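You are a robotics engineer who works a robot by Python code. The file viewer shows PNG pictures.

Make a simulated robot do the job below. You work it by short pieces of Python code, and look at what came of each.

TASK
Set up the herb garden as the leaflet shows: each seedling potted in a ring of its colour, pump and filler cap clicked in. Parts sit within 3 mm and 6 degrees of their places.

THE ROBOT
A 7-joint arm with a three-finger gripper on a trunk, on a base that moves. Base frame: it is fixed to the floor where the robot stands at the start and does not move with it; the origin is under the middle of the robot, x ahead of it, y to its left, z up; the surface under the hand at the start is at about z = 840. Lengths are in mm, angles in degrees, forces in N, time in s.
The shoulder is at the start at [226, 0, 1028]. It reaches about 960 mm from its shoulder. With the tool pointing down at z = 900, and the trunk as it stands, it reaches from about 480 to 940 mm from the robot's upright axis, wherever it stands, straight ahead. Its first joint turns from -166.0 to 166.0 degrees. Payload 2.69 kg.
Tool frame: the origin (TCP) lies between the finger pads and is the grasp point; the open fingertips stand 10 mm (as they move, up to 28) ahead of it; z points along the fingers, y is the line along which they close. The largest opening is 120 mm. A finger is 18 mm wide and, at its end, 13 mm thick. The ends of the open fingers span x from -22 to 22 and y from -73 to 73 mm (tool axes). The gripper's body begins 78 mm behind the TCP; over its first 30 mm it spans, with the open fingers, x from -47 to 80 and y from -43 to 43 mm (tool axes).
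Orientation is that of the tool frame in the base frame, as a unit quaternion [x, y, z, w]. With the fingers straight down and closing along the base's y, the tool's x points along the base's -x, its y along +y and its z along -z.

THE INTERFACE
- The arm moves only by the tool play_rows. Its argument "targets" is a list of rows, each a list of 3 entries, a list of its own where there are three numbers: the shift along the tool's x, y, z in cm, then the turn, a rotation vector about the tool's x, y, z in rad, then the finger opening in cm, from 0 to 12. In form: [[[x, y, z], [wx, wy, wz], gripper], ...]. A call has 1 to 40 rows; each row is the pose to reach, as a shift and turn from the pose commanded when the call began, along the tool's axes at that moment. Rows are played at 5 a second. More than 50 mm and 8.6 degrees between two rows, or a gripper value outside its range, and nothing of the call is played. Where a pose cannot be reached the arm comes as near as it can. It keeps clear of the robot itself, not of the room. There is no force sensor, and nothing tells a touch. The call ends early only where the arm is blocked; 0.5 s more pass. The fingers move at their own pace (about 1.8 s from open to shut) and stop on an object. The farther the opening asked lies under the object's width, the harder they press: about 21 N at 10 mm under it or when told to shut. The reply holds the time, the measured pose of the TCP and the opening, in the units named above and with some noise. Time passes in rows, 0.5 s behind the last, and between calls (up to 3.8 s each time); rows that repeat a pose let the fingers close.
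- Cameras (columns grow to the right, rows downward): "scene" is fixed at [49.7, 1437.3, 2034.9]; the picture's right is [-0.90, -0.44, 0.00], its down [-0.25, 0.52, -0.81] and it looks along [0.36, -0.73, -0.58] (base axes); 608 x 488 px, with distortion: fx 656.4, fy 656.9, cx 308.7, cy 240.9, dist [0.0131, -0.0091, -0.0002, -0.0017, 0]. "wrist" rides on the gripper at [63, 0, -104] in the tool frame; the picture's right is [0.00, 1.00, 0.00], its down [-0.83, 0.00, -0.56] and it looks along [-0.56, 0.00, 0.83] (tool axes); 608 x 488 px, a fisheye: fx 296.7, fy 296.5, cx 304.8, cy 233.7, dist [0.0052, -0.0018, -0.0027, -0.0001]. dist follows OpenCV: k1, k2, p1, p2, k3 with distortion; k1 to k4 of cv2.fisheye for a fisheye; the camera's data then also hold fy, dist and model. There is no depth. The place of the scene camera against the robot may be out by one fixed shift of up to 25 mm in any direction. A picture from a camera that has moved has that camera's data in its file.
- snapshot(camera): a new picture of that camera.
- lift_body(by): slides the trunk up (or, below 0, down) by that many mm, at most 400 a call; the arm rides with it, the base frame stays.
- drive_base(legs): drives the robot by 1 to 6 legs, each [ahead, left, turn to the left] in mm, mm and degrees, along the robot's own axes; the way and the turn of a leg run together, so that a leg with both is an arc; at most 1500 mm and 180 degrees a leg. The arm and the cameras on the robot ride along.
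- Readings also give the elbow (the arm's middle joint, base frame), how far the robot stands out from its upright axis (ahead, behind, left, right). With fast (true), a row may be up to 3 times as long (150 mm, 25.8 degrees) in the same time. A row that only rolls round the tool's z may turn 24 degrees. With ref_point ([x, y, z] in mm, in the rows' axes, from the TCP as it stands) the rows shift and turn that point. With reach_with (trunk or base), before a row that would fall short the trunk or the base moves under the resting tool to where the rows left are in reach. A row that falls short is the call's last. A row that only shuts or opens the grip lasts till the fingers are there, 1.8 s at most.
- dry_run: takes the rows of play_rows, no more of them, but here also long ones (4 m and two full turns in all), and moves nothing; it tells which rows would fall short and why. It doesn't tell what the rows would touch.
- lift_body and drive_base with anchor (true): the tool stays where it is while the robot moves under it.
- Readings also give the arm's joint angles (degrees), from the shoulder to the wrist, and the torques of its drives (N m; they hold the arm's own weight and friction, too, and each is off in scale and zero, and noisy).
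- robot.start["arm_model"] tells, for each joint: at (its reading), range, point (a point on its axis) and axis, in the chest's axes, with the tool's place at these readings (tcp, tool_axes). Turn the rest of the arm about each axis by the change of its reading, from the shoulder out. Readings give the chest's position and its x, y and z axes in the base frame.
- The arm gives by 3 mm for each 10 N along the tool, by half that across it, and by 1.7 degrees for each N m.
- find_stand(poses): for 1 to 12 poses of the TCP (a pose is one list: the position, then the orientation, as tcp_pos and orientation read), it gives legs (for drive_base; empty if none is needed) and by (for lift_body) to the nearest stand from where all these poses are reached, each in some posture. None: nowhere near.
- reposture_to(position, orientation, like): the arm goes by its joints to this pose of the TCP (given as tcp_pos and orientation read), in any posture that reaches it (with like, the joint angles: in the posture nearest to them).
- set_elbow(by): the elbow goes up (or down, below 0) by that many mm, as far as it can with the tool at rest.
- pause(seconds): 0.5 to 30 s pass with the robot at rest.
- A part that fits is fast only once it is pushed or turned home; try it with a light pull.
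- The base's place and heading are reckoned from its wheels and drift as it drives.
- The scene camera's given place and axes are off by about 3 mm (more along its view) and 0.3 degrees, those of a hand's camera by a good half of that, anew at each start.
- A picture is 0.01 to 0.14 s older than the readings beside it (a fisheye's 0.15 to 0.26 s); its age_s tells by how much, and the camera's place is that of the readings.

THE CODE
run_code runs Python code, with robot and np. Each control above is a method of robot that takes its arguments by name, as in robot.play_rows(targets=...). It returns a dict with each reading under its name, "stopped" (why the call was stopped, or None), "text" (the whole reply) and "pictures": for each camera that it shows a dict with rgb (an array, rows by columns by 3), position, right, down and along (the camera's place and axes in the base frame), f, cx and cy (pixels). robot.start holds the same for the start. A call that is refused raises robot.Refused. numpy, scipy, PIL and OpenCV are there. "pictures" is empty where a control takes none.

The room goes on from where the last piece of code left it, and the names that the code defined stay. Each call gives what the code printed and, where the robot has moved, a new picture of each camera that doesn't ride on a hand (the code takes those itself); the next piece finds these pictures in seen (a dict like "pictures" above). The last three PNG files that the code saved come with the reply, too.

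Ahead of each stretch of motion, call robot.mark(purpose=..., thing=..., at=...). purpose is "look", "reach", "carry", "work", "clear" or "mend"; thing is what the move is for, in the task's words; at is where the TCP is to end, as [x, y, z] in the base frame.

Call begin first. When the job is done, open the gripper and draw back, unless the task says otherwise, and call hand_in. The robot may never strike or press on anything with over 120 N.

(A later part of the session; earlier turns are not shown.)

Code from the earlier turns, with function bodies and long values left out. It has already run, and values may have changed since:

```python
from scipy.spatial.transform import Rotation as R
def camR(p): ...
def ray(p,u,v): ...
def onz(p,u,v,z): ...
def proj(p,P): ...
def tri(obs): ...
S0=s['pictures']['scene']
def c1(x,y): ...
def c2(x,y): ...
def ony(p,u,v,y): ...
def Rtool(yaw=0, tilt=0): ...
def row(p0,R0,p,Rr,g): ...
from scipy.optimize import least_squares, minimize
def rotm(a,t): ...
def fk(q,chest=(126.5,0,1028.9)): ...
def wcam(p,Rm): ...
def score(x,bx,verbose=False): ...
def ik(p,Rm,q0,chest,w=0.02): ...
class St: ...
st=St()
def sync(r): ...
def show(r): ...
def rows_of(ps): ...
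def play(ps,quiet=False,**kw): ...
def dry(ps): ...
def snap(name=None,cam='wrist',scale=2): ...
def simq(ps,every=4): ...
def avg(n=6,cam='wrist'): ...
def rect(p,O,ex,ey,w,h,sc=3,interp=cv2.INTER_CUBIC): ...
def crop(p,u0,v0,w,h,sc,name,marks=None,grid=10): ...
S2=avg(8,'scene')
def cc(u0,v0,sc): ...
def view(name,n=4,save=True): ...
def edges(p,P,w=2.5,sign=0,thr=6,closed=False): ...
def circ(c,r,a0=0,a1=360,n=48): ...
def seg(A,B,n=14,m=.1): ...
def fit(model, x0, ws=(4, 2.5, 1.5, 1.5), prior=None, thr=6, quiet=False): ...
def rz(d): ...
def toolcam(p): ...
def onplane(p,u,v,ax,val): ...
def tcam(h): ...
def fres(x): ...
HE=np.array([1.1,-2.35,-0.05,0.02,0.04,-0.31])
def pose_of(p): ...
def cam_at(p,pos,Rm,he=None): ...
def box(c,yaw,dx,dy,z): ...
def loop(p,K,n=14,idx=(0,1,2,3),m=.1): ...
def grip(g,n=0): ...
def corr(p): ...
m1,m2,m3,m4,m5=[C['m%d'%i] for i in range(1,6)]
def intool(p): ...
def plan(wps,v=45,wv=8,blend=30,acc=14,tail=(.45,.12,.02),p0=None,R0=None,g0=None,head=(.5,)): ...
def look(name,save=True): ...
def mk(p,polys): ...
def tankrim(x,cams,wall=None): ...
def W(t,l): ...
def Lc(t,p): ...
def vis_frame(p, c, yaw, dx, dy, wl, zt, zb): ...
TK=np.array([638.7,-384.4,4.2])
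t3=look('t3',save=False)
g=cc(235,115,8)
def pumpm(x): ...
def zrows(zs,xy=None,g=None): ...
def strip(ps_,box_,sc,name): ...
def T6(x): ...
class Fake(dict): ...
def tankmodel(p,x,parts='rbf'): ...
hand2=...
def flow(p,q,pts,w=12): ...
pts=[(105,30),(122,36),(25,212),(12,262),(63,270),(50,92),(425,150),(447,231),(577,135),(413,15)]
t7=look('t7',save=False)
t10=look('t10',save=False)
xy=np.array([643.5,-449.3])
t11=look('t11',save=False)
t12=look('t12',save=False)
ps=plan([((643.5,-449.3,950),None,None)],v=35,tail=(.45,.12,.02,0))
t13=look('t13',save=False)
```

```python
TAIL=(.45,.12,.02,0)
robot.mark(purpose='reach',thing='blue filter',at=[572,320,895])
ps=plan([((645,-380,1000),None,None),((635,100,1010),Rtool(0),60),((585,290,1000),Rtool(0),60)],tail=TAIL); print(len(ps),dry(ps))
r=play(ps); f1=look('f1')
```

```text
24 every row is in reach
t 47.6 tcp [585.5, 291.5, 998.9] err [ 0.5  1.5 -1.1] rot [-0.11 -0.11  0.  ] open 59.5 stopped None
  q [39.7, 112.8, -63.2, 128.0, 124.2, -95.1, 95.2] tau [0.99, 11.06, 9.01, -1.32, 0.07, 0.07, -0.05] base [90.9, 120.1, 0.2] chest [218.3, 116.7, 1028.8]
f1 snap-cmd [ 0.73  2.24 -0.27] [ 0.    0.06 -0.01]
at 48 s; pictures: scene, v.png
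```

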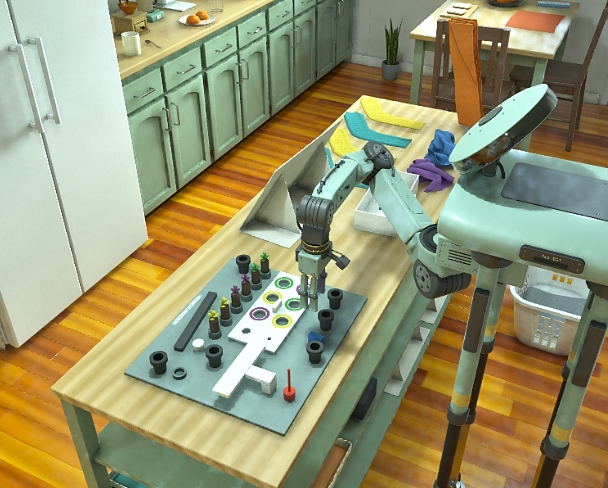

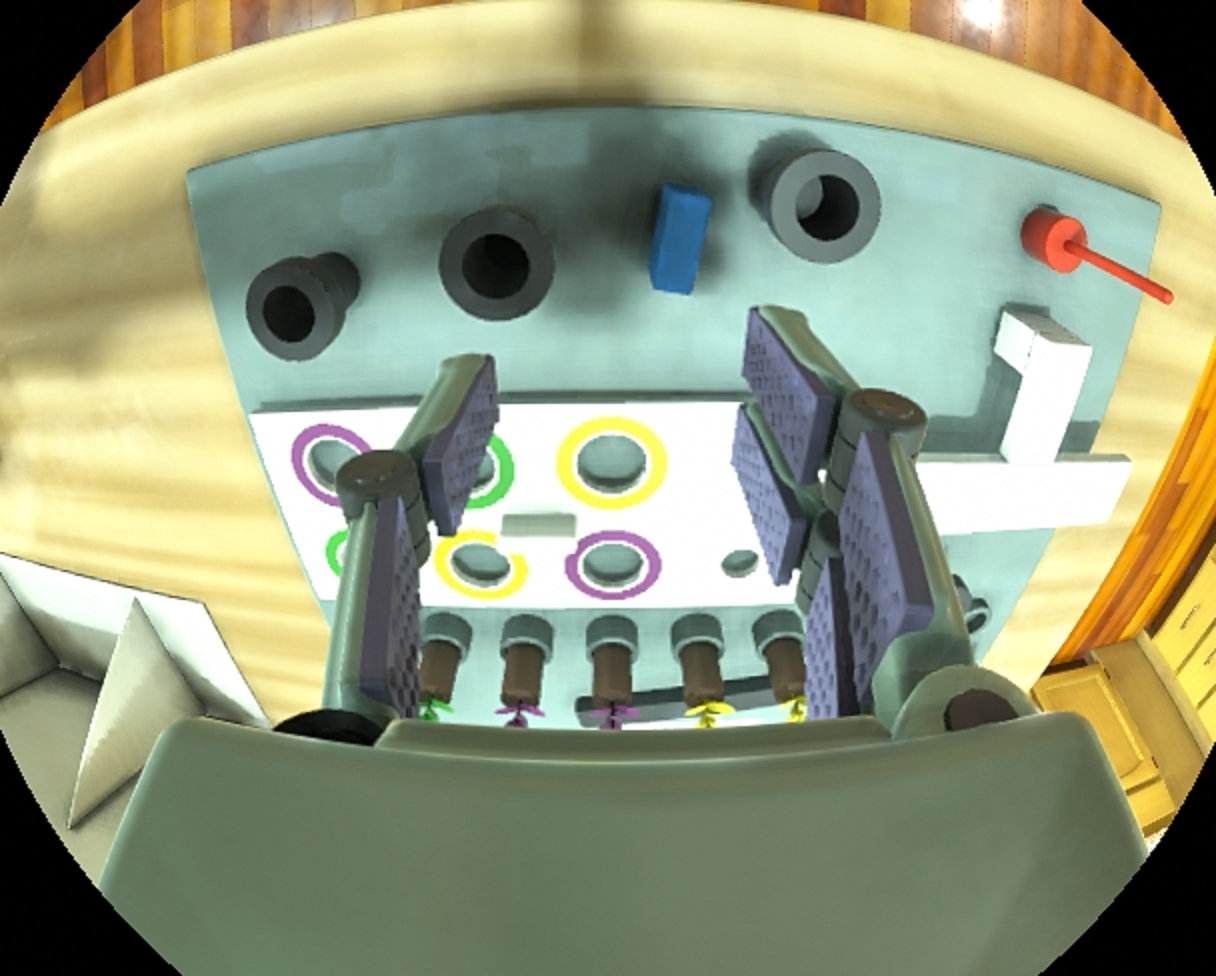

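```python
crop(f1,305,55,150,110,9,'a'); crop(f1,440,85,168,200,6,'b')
POT={}
for n,uv in dict(D=(413,103.5),E=(248,132.5),F=(144.5,156)).items():
    x=fit(lambda x:[(f1,circ(x[:3],r_)) for r_ in (12.3,21.3)],[*onz(f1,*uv,893)],ws=(3,2,1.5),thr=4); POT[n]=x; print(n,x)
print('ring n3',fit(lambda x:[(p,circ(x[:3],r_)) for p in (f1,m2) for r_ in (x[3],)],[683,291,861,27.2],ws=(3,2,1.5)))
print('ring f3',fit(lambda x:[(p,circ(x[:3],r_)) for p in (f1,m2) for r_ in (x[3],)],[751,293,861,27.2],ws=(3,2,1.5)))
```

```text
n 95 med 0.14 rms 0.27
D [548.9  367.44 895.68]
   n 92 med 0.14 rms 0.37
E [574.26 248.8  895.42]
   n 91 med 0.12 rms 0.29
F [587.56 160.48 895.03]
   n 96 med 0.11 rms 0.14
ring n3 [682.65 291.25 860.93  27.26]
   n 93 med 0.16 rms 0.21
ring f3 [750.85 292.56 860.7   27.15]
at 48 s; pictures: a.png, b.png
```

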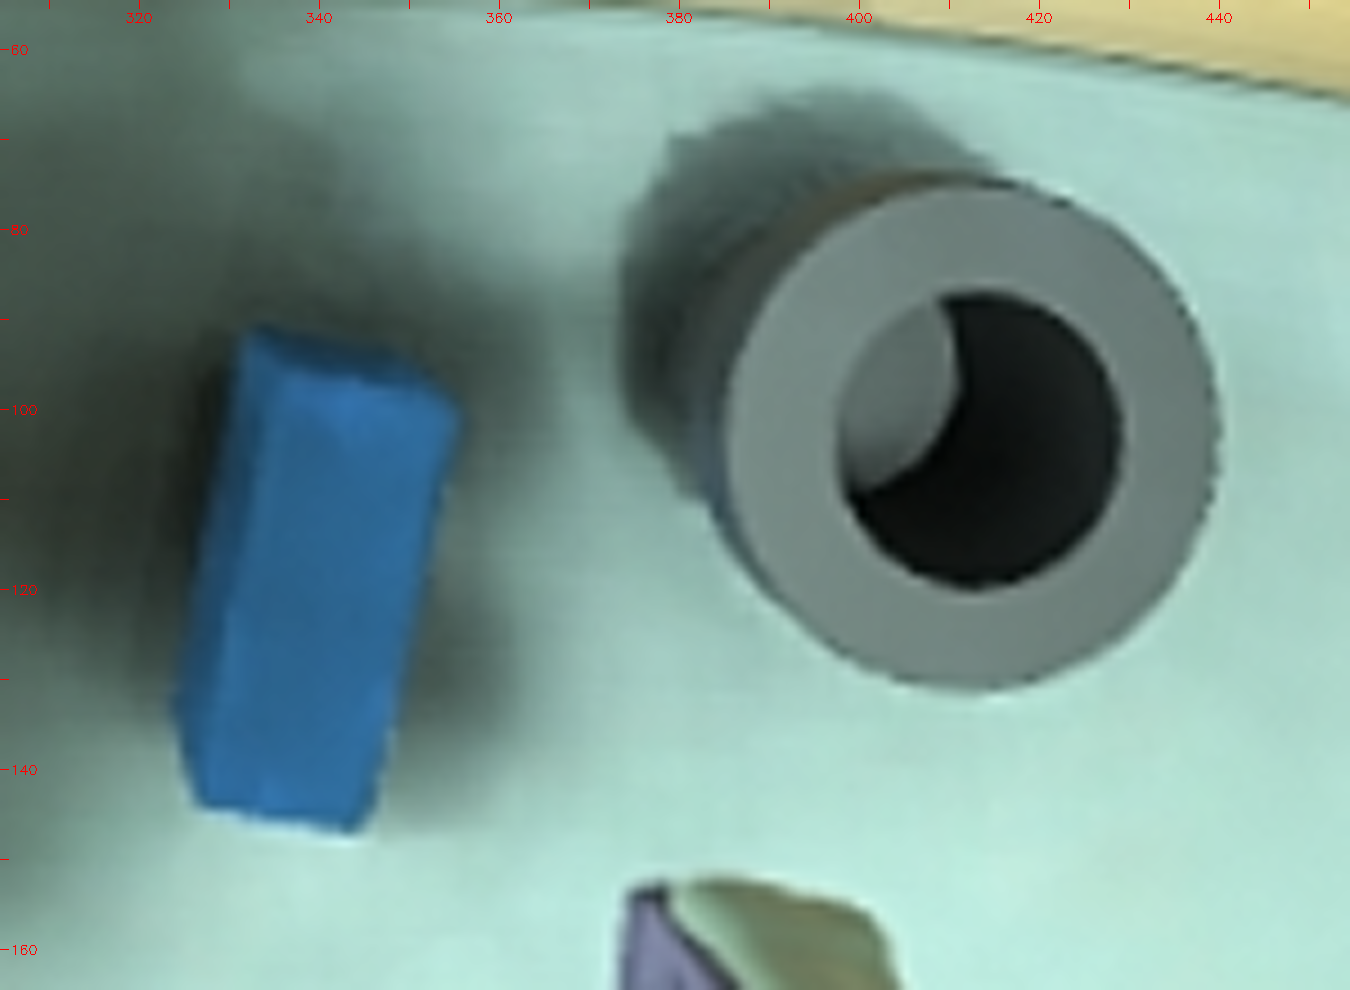

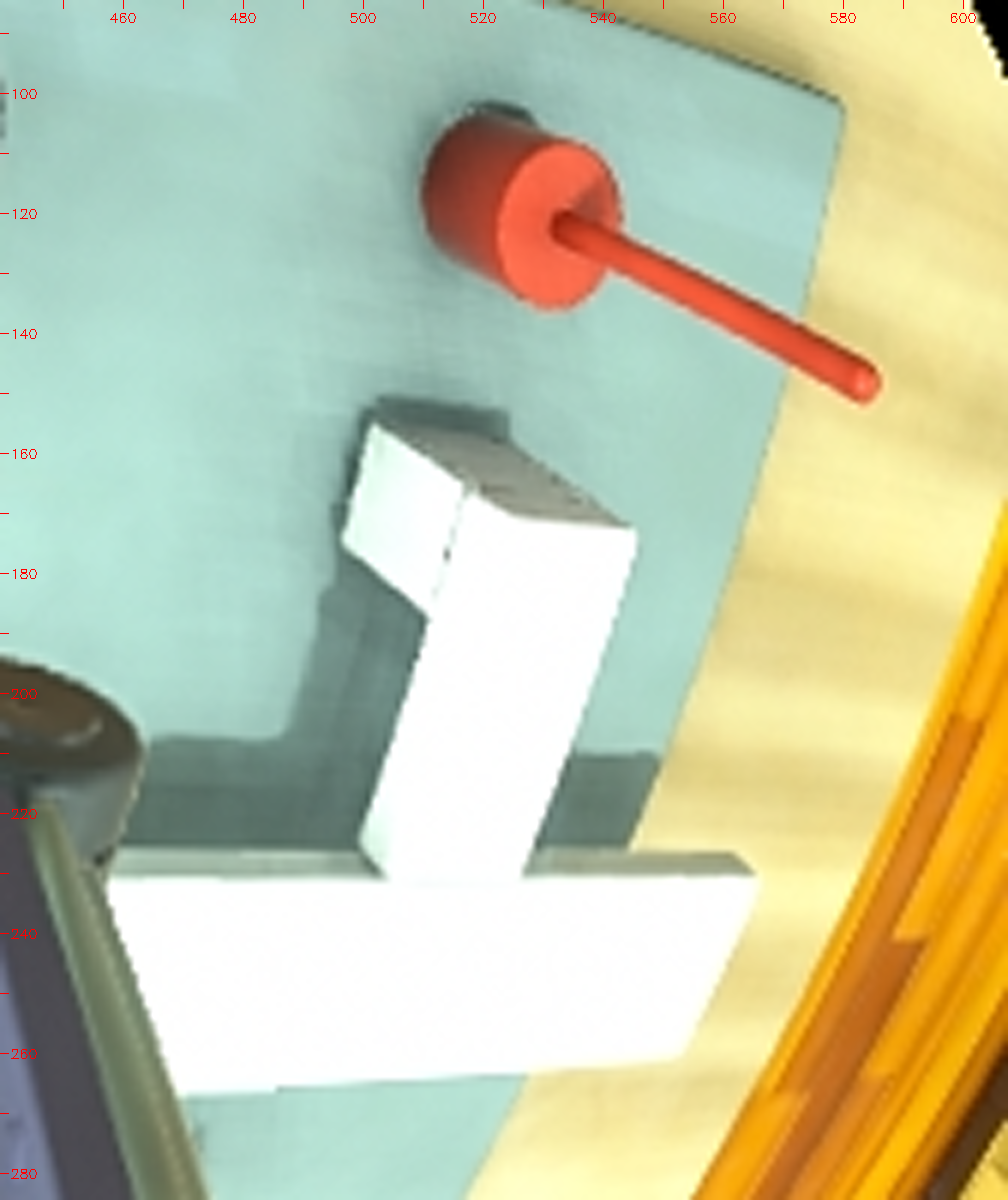

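```python
def scam(p,x):
    d=dict(p); A=camR(S0)@R.from_rotvec(np.radians(x[3:6])).as_matrix().T; d['position']=np.array(S0['position'])+x[:3]; d['right'],d['down'],d['along']=A; return d
SA=avg(8,'scene'); SA['lin']=SA['rgb'].astype(float); S2['lin']=S2['rgb'].astype(float)
RINGS={'n3':[682.65,291.25,860.9],'f3':[750.85,292.56,860.7]}
for n,uv in dict(n1=(169,147),n2=(198,98),f1=(215.5,179),f2=(248.5,132)).items():
    x=fit(lambda x:[(m1,circ([x[0],x[1],860.8],27.2))],onz(m1,*uv,860.8)[:2],ws=(2,1.5),quiet=True); RINGS[n]=[*x,860.8]
x=fit(lambda x:[(m1,circ([x[0],x[1],860.8],27.2))],[750.8,292.6],ws=(3,1.5),quiet=True); print('m1 vs f3',x); dd=np.array(RINGS['f3'][:2])-x
for n in ('n1','n2','f1','f2'): RINGS[n]=[RINGS[n][0]+dd[0],RINGS[n][1]+dd[1],860.8]
print(RINGS)
POT['C']=np.array([764.4,489,895.2]); POT['B']=np.array([871.5,566.5,895.5]); POT['A']=np.array([892,137,894.5])
def smodel(x):
    a_=scam(S2,x); b_=scam(SA,x); o=[]
    for c_ in RINGS.values(): o.append((a_,circ(c_,27.2,n=30)))
    for c_ in POT.values(): o.append((a_,circ(c_,12.3,n=16)))
    o+=[(a_,seg(*box(TK[:2],TK[2],135.9,300.3,841)[1:3]))]
    return o
uv0=np.array([c1(*q) for q in [(668,145),(243,635),(520,600),(1025,578),(1080,420),(1127,315),(980,297),(924,371),(861,456),(869,264),(812,338),(747,419)]]+[c2(674,600),c2(875,642),c2(811,392)])
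P0=np.array([POT[k] for k in 'ABCDEF']+[RINGS[k] for k in ('n1','n2','n3','f1','f2','f3')]+[W(TK,[68,150,907.7]),W(TK,[-68,150,907.7]),W(TK,[68,-150,907.7])])
r_=least_squares(lambda x:np.r_[(proj(scam(S0,x),P0)-uv0).ravel(),x[:3]/25*.3,x[3:]/.4*.3],np.zeros(6),loss='soft_l1',f_scale=.4); SX=r_.x; print(SX,r_.fun.round(1))
SC=scam(S2,SX)
crop(SC,255,310,90,100,12,'a',[circ(POT['D'],21.3),circ(POT['E'],21.3)])
```

```text
m1 vs f3 [749.32 294.67]
{'n3': [682.65, 291.25, 860.9], 'f3': [750.85, 292.56, 860.7], 'n1': [np.float64(686.0501225157452), np.float64(145.74720762465736), 860.8], 'n2': [np.float64(684.3109759167115), np.float64(215.67565550515477), 860.8], 'f1': [np.float64(754.2472346606186), np.float64(147.45980083670258), 860.8], 'f2': [np.float64(752.596481788726), np.float64(217.33385615658233), 860.8]}
[ -7.23 -11.87   2.66  -0.16  -0.23   0.29] [-0.3  0.   0.3 -0.3  0.   0.   0.1 -0.   0.1 -0.3 -0.  -0.1 -0.6  0.1 -0.2  0.1 -0.1  0.  -0.1  0.3  0.  -0.1  0.1  0.2  0.1  0.1  1.   0.3 -0.1 -0.6 -0.1
 -0.1  0.  -0.1 -0.2  0.2]
at 48 s; pictures: a.png
```

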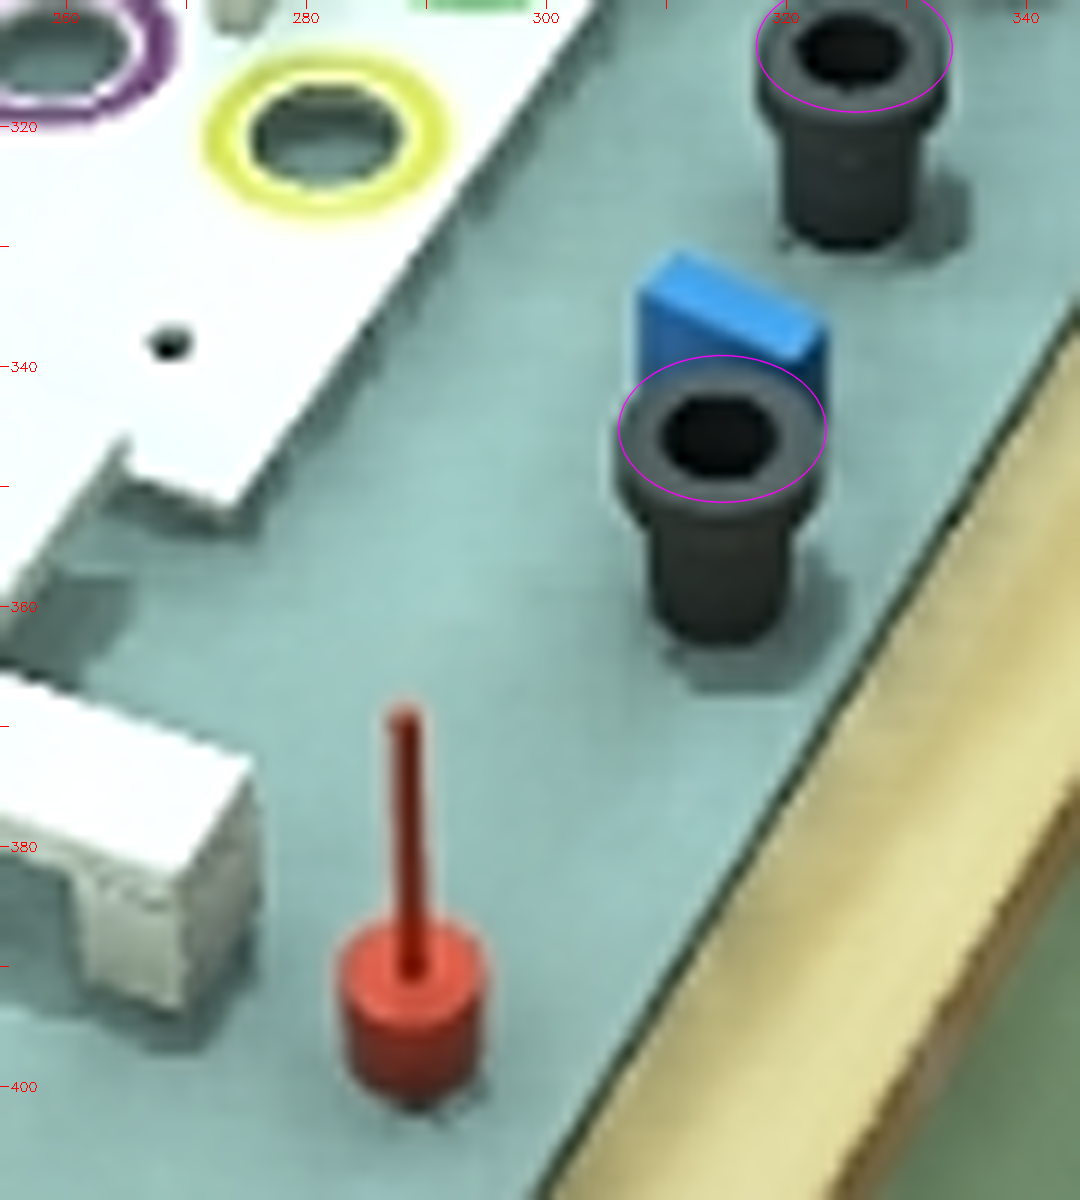

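```python
a=cc(305,55,9); b=cc(440,85,6); sc_=cc(255,310,12)
for n,(q1,q2) in dict(fNR=((463,405),(800,366)),fFR=((368,835),(638,290)),fFL=((196,805),(680,250)),fNL=((272,368),(832,322))).items(): print(n,tri([(f1,*a(*q1)),(SC,*sc_(*q2))]))
print('bottom',[onz(f1,*a(*q),850) for q in [(243,322),(410,352),(170,705)]])
for n,(q1,q2) in dict(stemtop=((862,382),(404,712)),bodytop=((559,224),(412,970)),lampNR=((636,530),(180,878)),lampNL=((512,518),(250,762))).items(): print(n,tri([(f1,*b(*q1)),(SC,*sc_(*q2))]))
print('matcorner',tri([(f1,*b(843,106)),(SC,*c1(870,1018))]),tri([(f1,94,86),(SC,*c1(1288,340))]))
```

```text
fNR (array([550.81, 327.88, 878.48]), [array([-0.3, -1.2]), array([-0.4, -0.1])])
fFR (array([590.5 , 322.14, 878.59]), [array([0. , 0.1]), array([0., 0.])])
fFL (array([588.08, 306.94, 878.41]), [array([ 0., -0.]), array([0., 0.])])
fNL (array([549.53, 312.2 , 877.87]), [array([0.1, 0.2]), array([0.1, 0. ])])
bottom [array([548.45, 312.07, 850.  ]), array([550.67, 327.73, 850.  ]), array([586.28, 306.26, 850.  ])]
stemtop (array([549.46, 504.98, 941.87]), [array([0., 0.]), array([0., 0.])])
bodytop (array([549.02, 505.28, 871.36]), [array([0.1, 0.1]), array([0.1, 0. ])])
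lampNR (array([591.42, 520.76, 892.35]), [array([ 0. , -0.3]), array([-0.1, -0. ])])
lampNL (array([592.44, 489.84, 894.09]), [array([0. , 0.1]), array([0., 0.])])
matcorner (array([512.17, 601.88, 847.33]), [array([0. , 0.1]), array([0., 0.])]) (array([522.08,  81.06, 841.5 ]), [array([0.5, 0.2]), array([ 0.2, -0.1])])
at 48 s; pictures: none, as the robot has not moved
```

```python
e=cc(190,90,5); tc=tcam(HE)
for X in (22,18,14):
    print(X,[onplane(tc,*e(*q),0,X).round(1) for q in [(940,315),(1040,322),(1058,355),(1110,430),(1165,505)]])
print('knuckle',[onplane(tc,u/2,v/2,0,23).round(1) for u,v in [(838,405),(920,412),(880,388),(965,630)]])
print('single',[onplane(tc,*e(*q),0,7).round(1) for q in [(262,432),(175,445),(150,490),(45,668)]])
```

```text
22 [array([22. , 31.8, 27.3]), array([22. , 41.6, 26.8]), array([22. , 40.6, 17.5]), array([22. , 39.8,  0.2]), array([ 22. ,  39.5, -13.4])]
18 [array([18. , 35.1, 39.7]), array([18. , 45.8, 39.3]), array([18. , 44.7, 29. ]), array([18. , 43.8, 10.1]), array([18. , 43.5, -4.8])]
14 [array([14. , 38.3, 52.2]), array([14. , 50. , 51.7]), array([14. , 48.8, 40.6]), array([14. , 47.8, 20. ]), array([14. , 47.5,  3.8])]
knuckle [array([ 23. ,  34. , -24.7]), array([ 23. ,  48.6, -26.1]), array([ 23. ,  44.5, -17.8]), array([ 23. ,  33.1, -71.4])]
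single [array([  7. , -33.9,  33.3]), array([  7. , -42.3,  30.5]), array([  7. , -42.2,  19.8]), array([  7. , -42.6, -12. ])]
at 48 s; pictures: none, as the robot has not moved
```

```python
FC=np.array([569.7,317.3]); fy=-8.2
gp=FC+rz(fy)[:2,:2]@[5,0]
ps=plan([((gp[0],gp[1]-1.5,932),Rtool(fy),25)],v=35,tail=TAIL); r=play(ps); f2=look('f2',save=False)
crop(f2,220,70,260,200,5,'a',[np.array(box(FC,fy,40,16,878.4)+box(FC,fy,40,16,878.4)[:1]),circ(POT['D'],21.3)])
x=fit(lambda x:[(f2,circ(x[:3],r_)) for r_ in (12.3,21.3)],POT['D'],ws=(4,3,2,1.5),thr=4); print(x, f2['tR'].T@(x-f2['tp']))
```

```text
t 49.5 tcp [573.9, 318.1, 930.2] err [-0.75  3.01 -1.8 ] rot [-0.23  0.02  0.18] open 25.2 stopped None
  q [33.6, 109.2, -72.7, 132.8, 115.7, -89.3, 110.0] tau [0.94, 11.72, 9.48, -0.45, 0.11, -0.01, -0.04] base [90.9, 120.1, 0.2] chest [218.3, 116.7, 1029.3]
f2 snap-cmd [-0.83  2.78  0.56] [-0.35  0.18  0.21]
   n 91 med 0.16 rms 0.38
[548.55 367.55 897.29] [31.84 45.92 35.04]
at 50 s; pictures: scene, a.png
```

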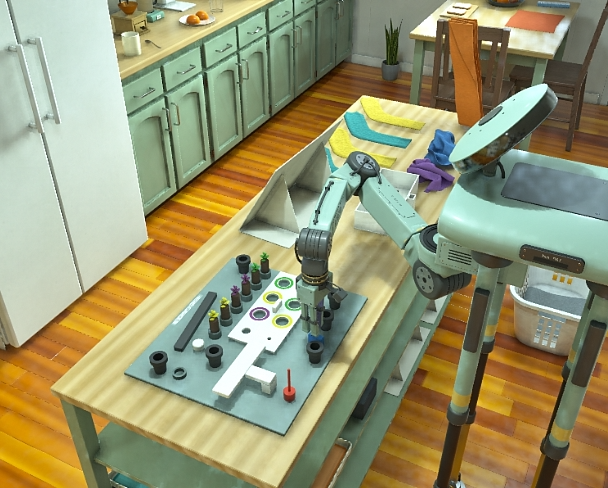

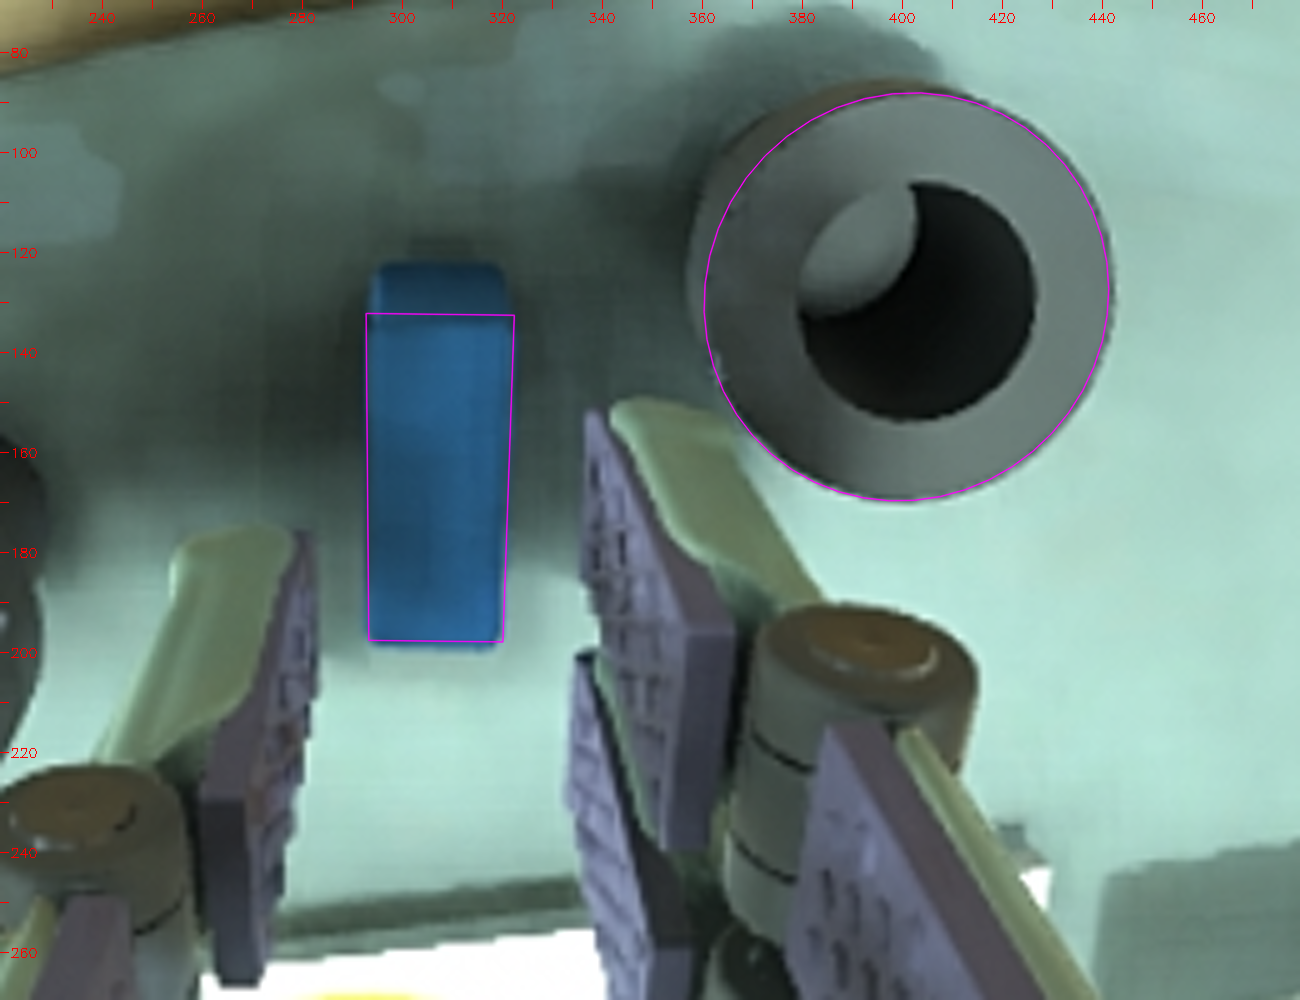

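```python
xy=st.p[:2]+rz(fy)[:2,:2]@[0,-1.4]
ps=plan([((xy[0],xy[1],920),None,None),((xy[0],xy[1],890.5),None,None)],v=22,acc=10,blend=6,tail=(.4,.1)); r=play(ps,quiet=True)
r=grip(2,1); f3=look('f3',save=False)
crop(f3,235,115,150,130,8,'a')
```

```text
t 52.1 tcp [573.8, 314.7, 888.0] err [-0.65  1.   -2.5 ] rot [-0.23  0.02  0.18] open 15.7 stopped None
  q [33.3, 106.6, -78.7, 135.6, 109.6, -86.2, 111.2] tau [0.5, 12.36, 9.41, 0.21, 0.11, 0.02, -0.01] base [90.9, 120.1, 0.2] chest [218.3, 116.7, 1029.3]
f3 snap-cmd [-0.37  0.44 -1.93] [-0.36  0.08  0.12]
at 52 s; pictures: scene, a.png
```

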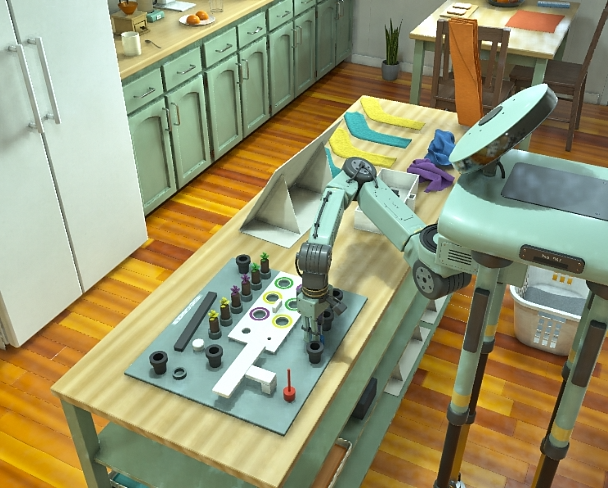

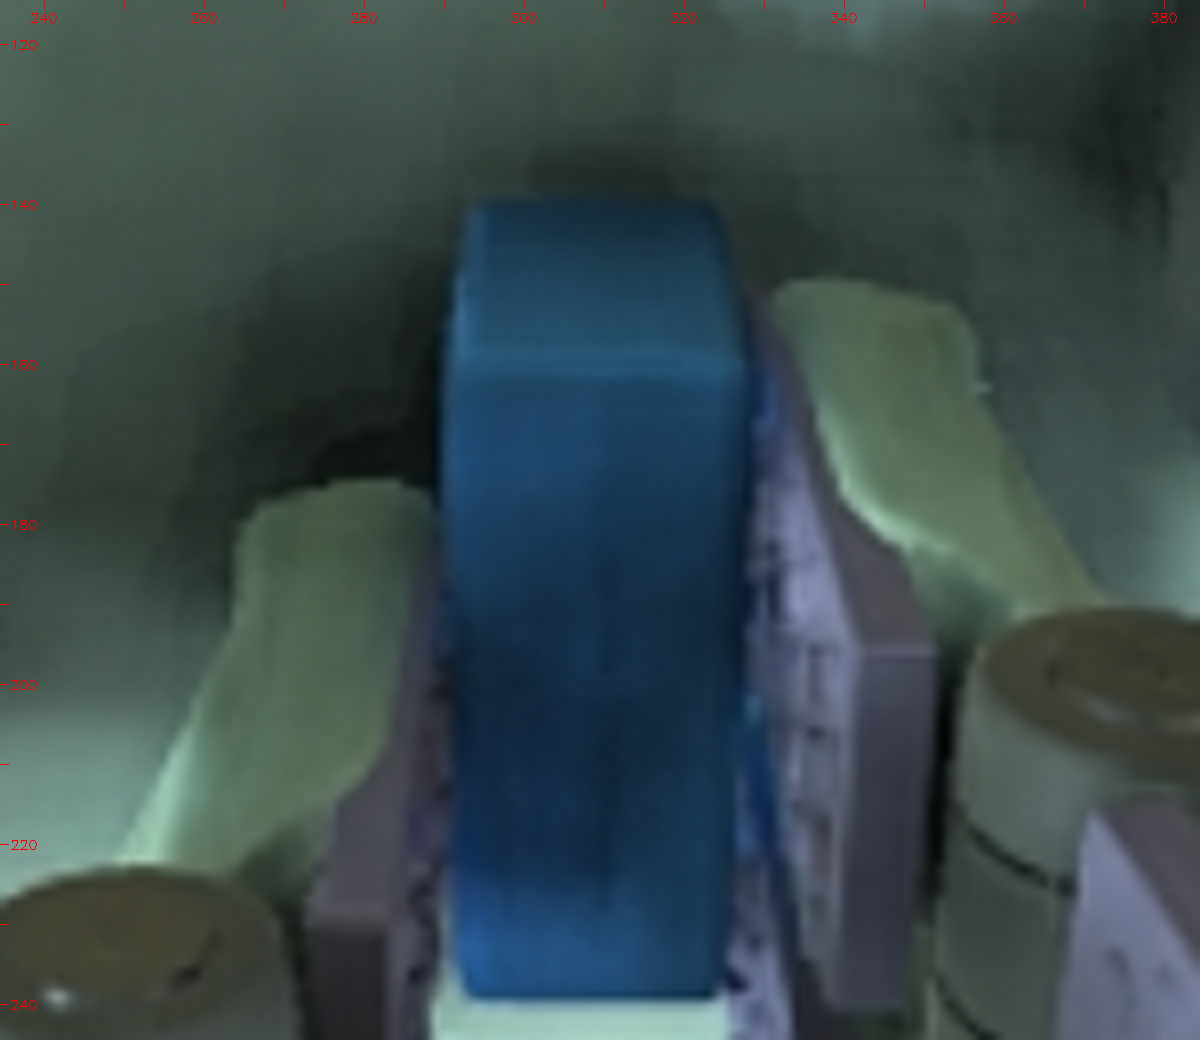

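```python
tt=intool(f3)
for zt in (9,10,11,12,13):
    n_=onz(tt,*g(598,360),zt); f_=onz(tt,*g(590,998),zt); l_=onz(tt,*g(441,420),zt); r2=onz(tt,*g(750,420),zt)
    print(zt,n_,f_,'len',n_[0]-f_[0],'y',l_[1],r2[1],'bottom',onplane(tt,*g(595,200),0,n_[0]))
robot.mark(purpose='carry',thing='blue filter',at=[641,-380,885])
slot=W(TK,[-.3,4.6,0])
tp=slot[:2]+rz(4.3)[:2,:2]@[3.5,0]
ps=plan([((574,314,965),None,None),((625,130,1010),Rtool(0),None),((tp[0],tp[1]+90,1000),Rtool(4.2),None),((tp[0],tp[1]-1,958),Rtool(4.2),None)],tail=TAIL); print(len(ps),dry(ps))
r=play(ps); t14=look('t14')
```

```text
9 [24.05 -0.39  9.  ] [-14.82  -0.36   9.  ] len 38.86358055451467 y -8.298869032665477 7.348476557495328 bottom [24.05 -0.18 38.93]
10 [23.69 -0.38 10.  ] [-15.52  -0.34  10.  ] len 39.20735393403268 y -8.35149060747897 7.434265823815499 bottom [23.69 -0.16 40.2 ]
11 [23.34 -0.36 11.  ] [-16.21  -0.32  11.  ] len 39.55112731355074 y -8.404112182292465 7.520055090135669 bottom [23.34 -0.14 41.46]
12 [22.98 -0.34 12.  ] [-16.91  -0.31  12.  ] len 39.894900693068784 y -8.456733757105958 7.60584435645584 bottom [22.98 -0.12 42.72]
13 [22.63 -0.32 13.  ] [-17.61  -0.29  13.  ] len 40.23867407258682 y -8.509355331919451 7.691633622776012 bottom [22.63 -0.1  43.99]
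25 every row is in reach
t 57.2 tcp [640.8, -380.0, 957.3] err [-0.75  0.57 -0.7 ] rot [-0.23  0.11 -0.19] open 15.7 stopped None
  q [95.4, 101.7, -79.8, 75.0, 98.7, -102.7, -22.6] tau [0.56, 21.37, 10.89, 2.11, 0.09, -0.03, 0.04] base [90.9, 120.1, 0.2] chest [217.7, 119.3, 1029.4]
t14 snap-cmd [-1.76  0.9  -1.25] [-0.2   0.22 -0.06]
at 57 s; pictures: scene, v.png
```

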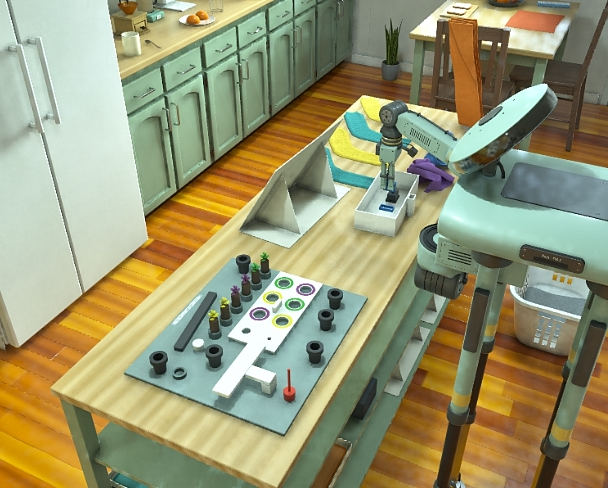

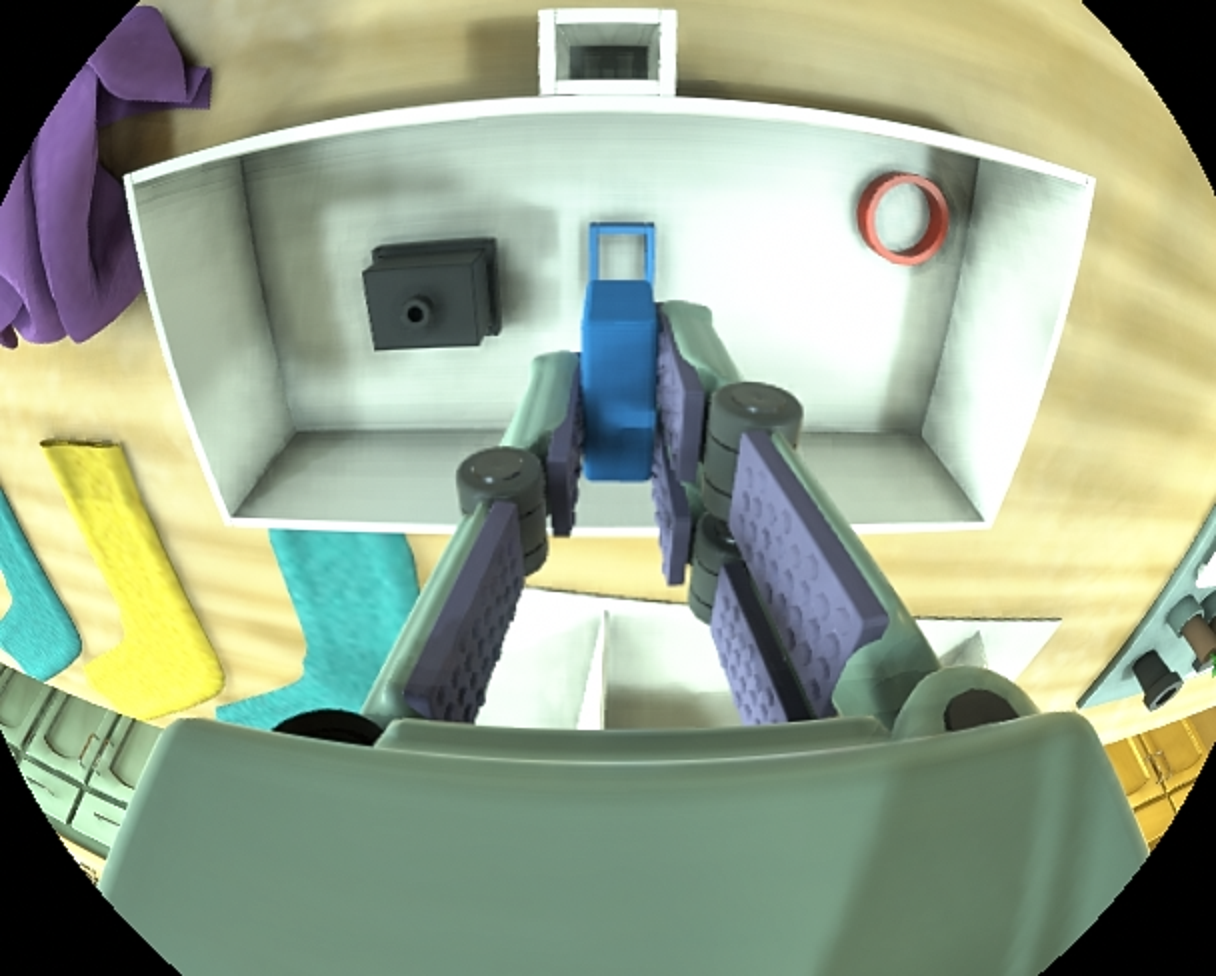

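```python
hand3=[(0,356),(175,350),(226,250),(226,225),(252,220),(264,172),(288,172),(291,137),(329,137),(332,147),(358,149),(368,188),(403,195),(404,222),(480,330),(608,356),(608,488),(0,488)]
def tankfit(p,parts='rb',x0=None,ws=(5,3,2,1.2,1.2),pr=.15):
    x0=[*TK,0,0,0] if x0 is None else x0
    return fit(lambda x:tankmodel(p,x,parts),x0,ws=ws,prior=[99,99,99,99,pr,pr])
mk(t14,[hand3]); x=tankfit(t14); print(x)
seat=T6(x)([-.3,4.6,843.8]); lt=t14['tR'].T@(seat-t14['tp']); print('slot in tool',lt)
obj=t14['tp']+t14['tR']@[3.6,-.4,41]; dlt=seat-obj; print('move',dlt, 'yaw diff',x[2]-np.degrees(np.arctan2(-t14['tR'][0,1],t14['tR'][1,1])))
tgt=st.p+dlt
ps=plan([((tgt[0],tgt[1],935),None,None),((tgt[0],tgt[1],tgt[2]+16),None,None)],v=25,acc=10,blend=10,tail=TAIL); r=play(ps); t15=look('t15',save=False); mk(t15,[hand3])
x=tankfit(t15); print(x); seat=T6(x)([-.3,4.6,843.8]); print('slot in tool',t15['tR'].T@(seat-t15['tp']))
crop(t15,265,105,90,80,12,'a')
```

```text
n 191 med 0.26 rms 0.4
[ 638.07 -382.98    4.25    0.28   -0.11    0.  ]
slot in tool [  1.82   1.78 112.68]
move [  1.35   2.05 -71.69] yaw diff 0.11554822790922614
t 59.1 tcp [642.4, -377.9, 901.7] err [-0.51  0.62 -0.61] rot [-0.23  0.11 -0.19] open 15.7 stopped None
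  q [96.4, 97.5, -82.8, 78.6, 95.8, -98.5, -21.1] tau [0.52, 21.35, 11.12, 2.19, 0.13, -0.08, 0.01] base [90.9, 120.1, 0.2] chest [217.7, 119.3, 1029.4]
t15 snap-cmd [-0.44  1.28 -0.17] [-0.13  0.23 -0.06]
   n 172 med 0.22 rms 0.38
[ 638.31 -381.86    4.27    0.75   -0.     -0.05]
slot in tool [ 4.55  0.4  57.6 ]
at 59 s; pictures: scene, a.png
```

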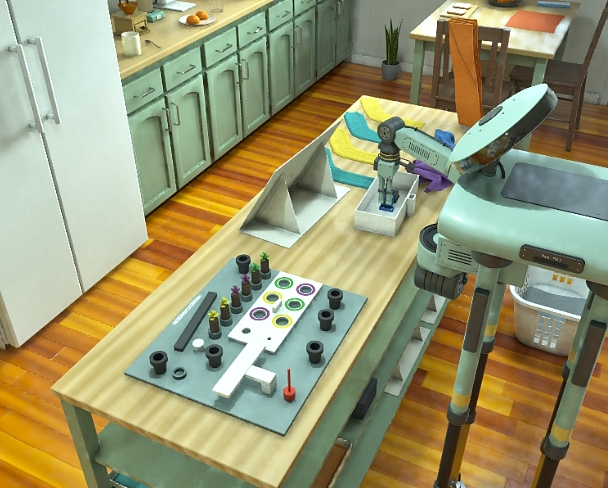

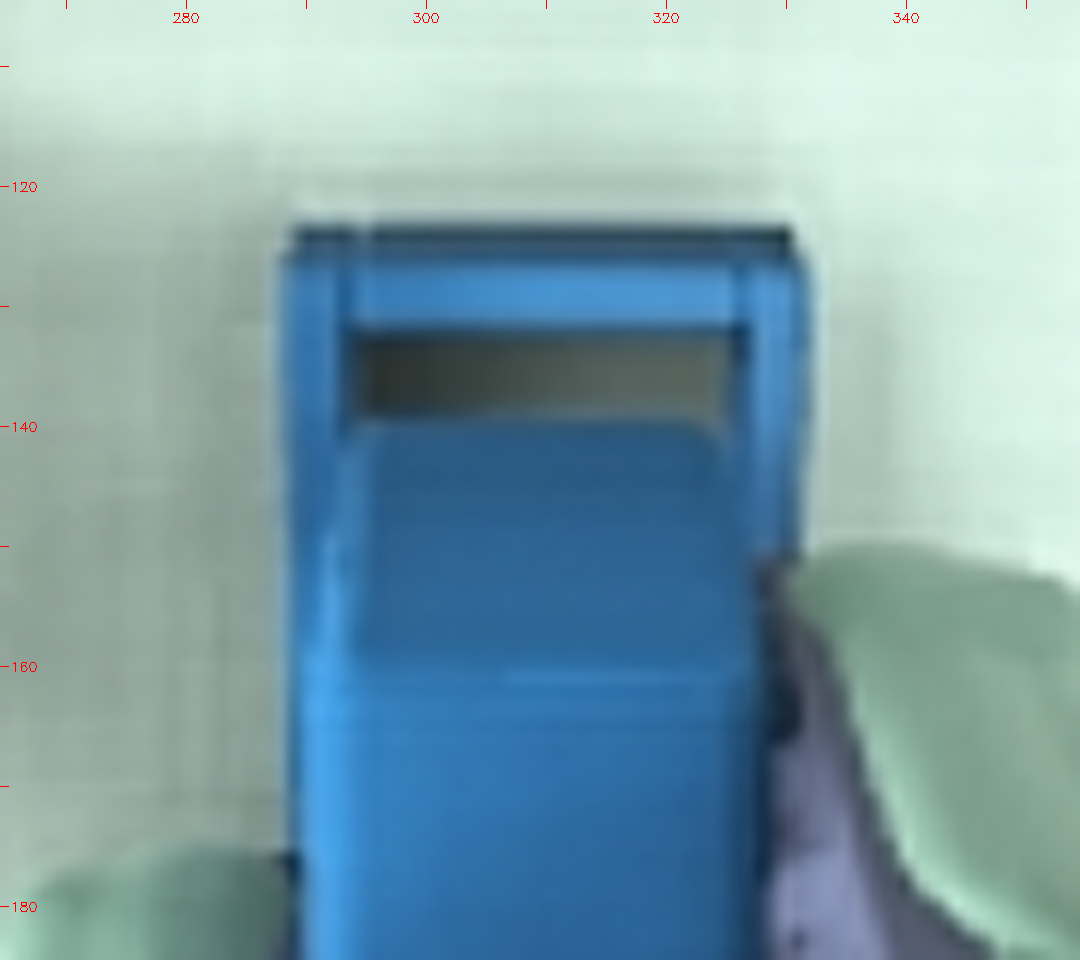

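```python
def tooldelta(p,obj_t,target): return np.array(target)-(p['tp']+p['tR']@np.array(obj_t,float))
tgt=st.p+tooldelta(t15,[3.6,-.3,41],seat); print(tgt)
r=play(zrows(tgt[2]+np.array([13.5,10,6,2.5,0,-1.5,-1.8,-1.8]),tgt[:2])); t16=look('t16',save=False); mk(t16,[hand3])
x=tankfit(t16); print(x); seat=T6(x)([-.3,4.6,843.8]); print('slot in tool',t16['tR'].T@(seat-t16['tp']))
crop(t16,265,105,90,80,12,'a')
```

```text
[ 641.84 -377.92  885.71]
t 60.8 tcp [641.5, -376.3, 894.0] err [-0.34  1.62 10.09] rot [-0.35  0.1  -0.19] open 15.7 stopped None
  q [96.8, 96.4, -83.1, 79.6, 94.8, -98.0, -20.8] tau [0.28, 13.87, 5.45, 2.93, 0.27, 0.02, -0.01] base [90.9, 120.1, 0.2] chest [218.2, 119.4, 1029.6]
t16 snap-cmd [-1.62  1.56  8.32] [-0.26  0.14 -0.04]
   n 140 med 0.19 rms 0.35
[ 637.97 -382.28    4.29    0.68    0.      0.01]
slot in tool [ 2.85 -0.93 47.76]
at 61 s; pictures: scene, a.png
```

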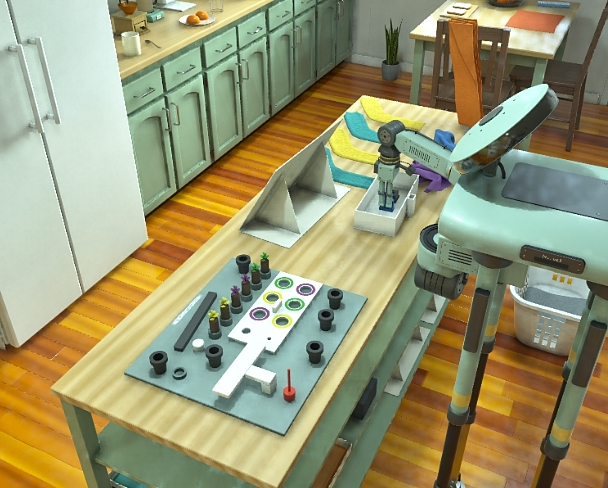

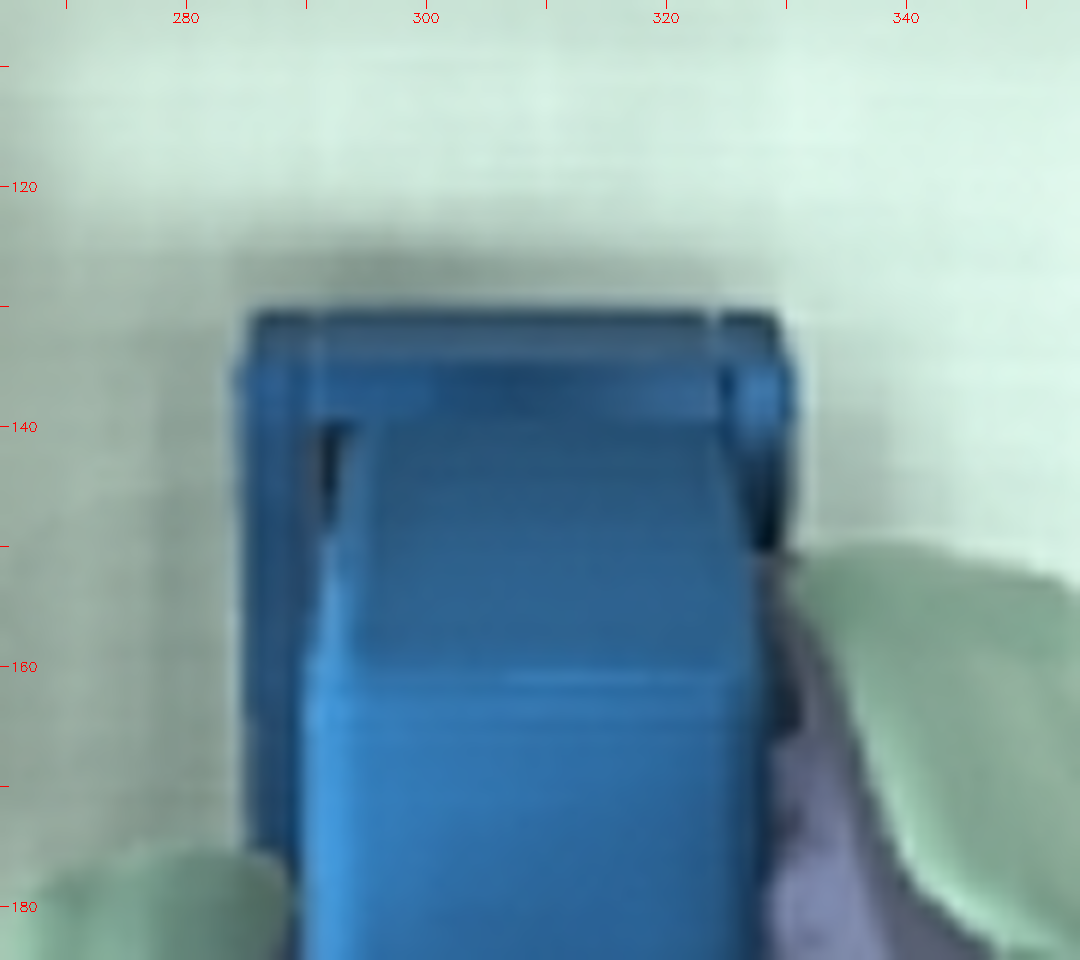

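```python
robot.mark(purpose='mend',thing='blue filter',at=[642.4,-378.6,886])
xy=st.p[:2]+[0.6,-0.65]
r=play(zrows([891])+zrows([896,896.5,896.5,896.5],xy)); t17=look('t17',save=False); mk(t17,[hand3])
x=tankfit(t17); print(x); seat=T6(x)([-.3,4.6,843.8]); print('slot in tool',t17['tR'].T@(seat-t17['tp']))
crop(t17,265,105,90,80,12,'a')
```

```text
t 61.9 tcp [641.5, -377.3, 896.4] err [-0.94  1.27 -0.1 ] rot [-0.12  0.11 -0.19] open 15.7 stopped None
  q [96.6, 96.7, -82.6, 79.1, 95.0, -98.6, -20.9] tau [0.41, 21.73, 11.22, 2.25, 0.08, -0.01, 0.01] base [90.9, 120.1, 0.2] chest [217.7, 118.1, 1028.1]
t17 snap-cmd [-1.91  1.5  -0.53] [-0.26  0.2  -0.14]
   n 158 med 0.2 rms 0.36
[ 637.35 -382.03    4.19    1.01   -0.2    -0.03]
slot in tool [ 3.65  0.1  51.19]
at 62 s; pictures: scene, a.png
```

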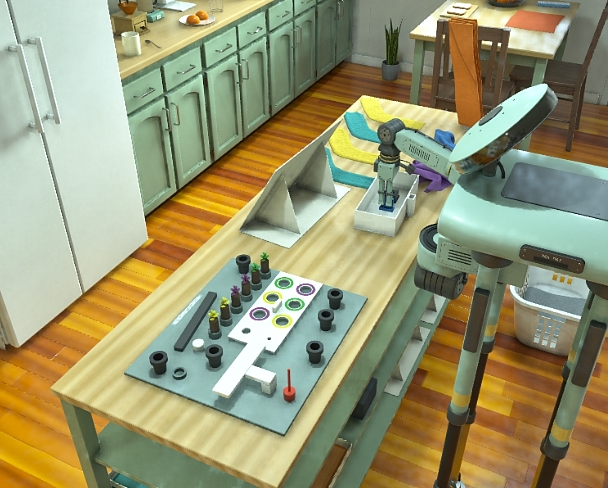

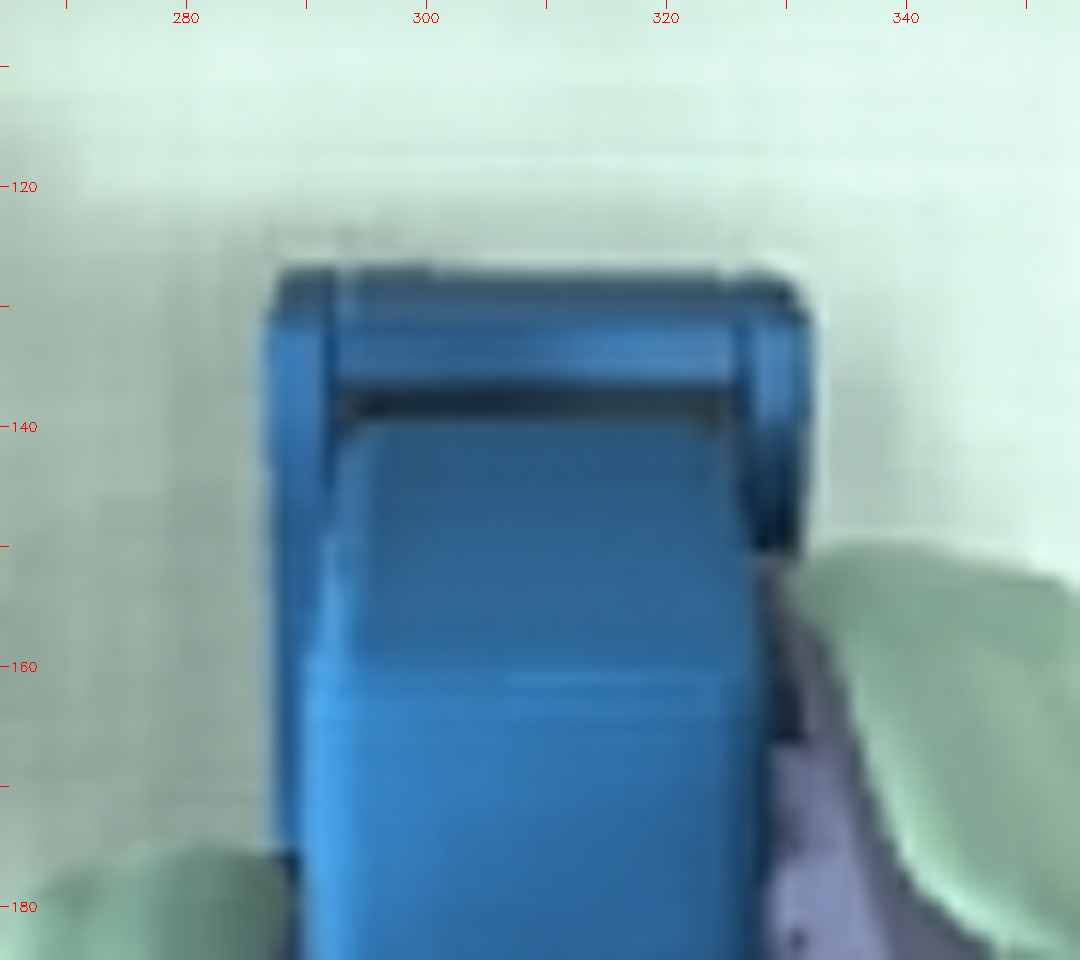

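```python
robot.mark(purpose='carry',thing='blue filter',at=[642.4,-378.6,885])
r=play(zrows([894.5,892,889,886,884,883.5,883.5,883.5])); t18=look('t18',save=False); mk(t18,[hand3])
x=tankfit(t18); print(x); seat=T6(x)([-.3,4.6,843.8]); print('slot in tool',t18['tR'].T@(seat-t18['tp']))
crop(t18,265,105,90,80,12,'a')
```

```text
t 63.6 tcp [642.5, -377.0, 884.2] err [0.06 1.57 0.7 ] rot [-0.23  0.11 -0.19] open 15.7 stopped None
  q [96.9, 96.4, -84.1, 79.7, 95.1, -97.0, -20.8] tau [0.45, 21.2, 11.23, 2.25, 0.1, -0.12, 0.02] base [90.9, 120.1, 0.2] chest [217.8, 118.0, 1027.8]
t18 snap-cmd [0.01 0.8  1.08] [-0.21  0.19 -0.14]
   n 119 med 0.24 rms 0.39
[ 639.18 -382.93    4.2     1.56   -0.06   -0.09]
slot in tool [ 3.8  -0.18 39.24]
at 64 s; pictures: scene, a.png
```

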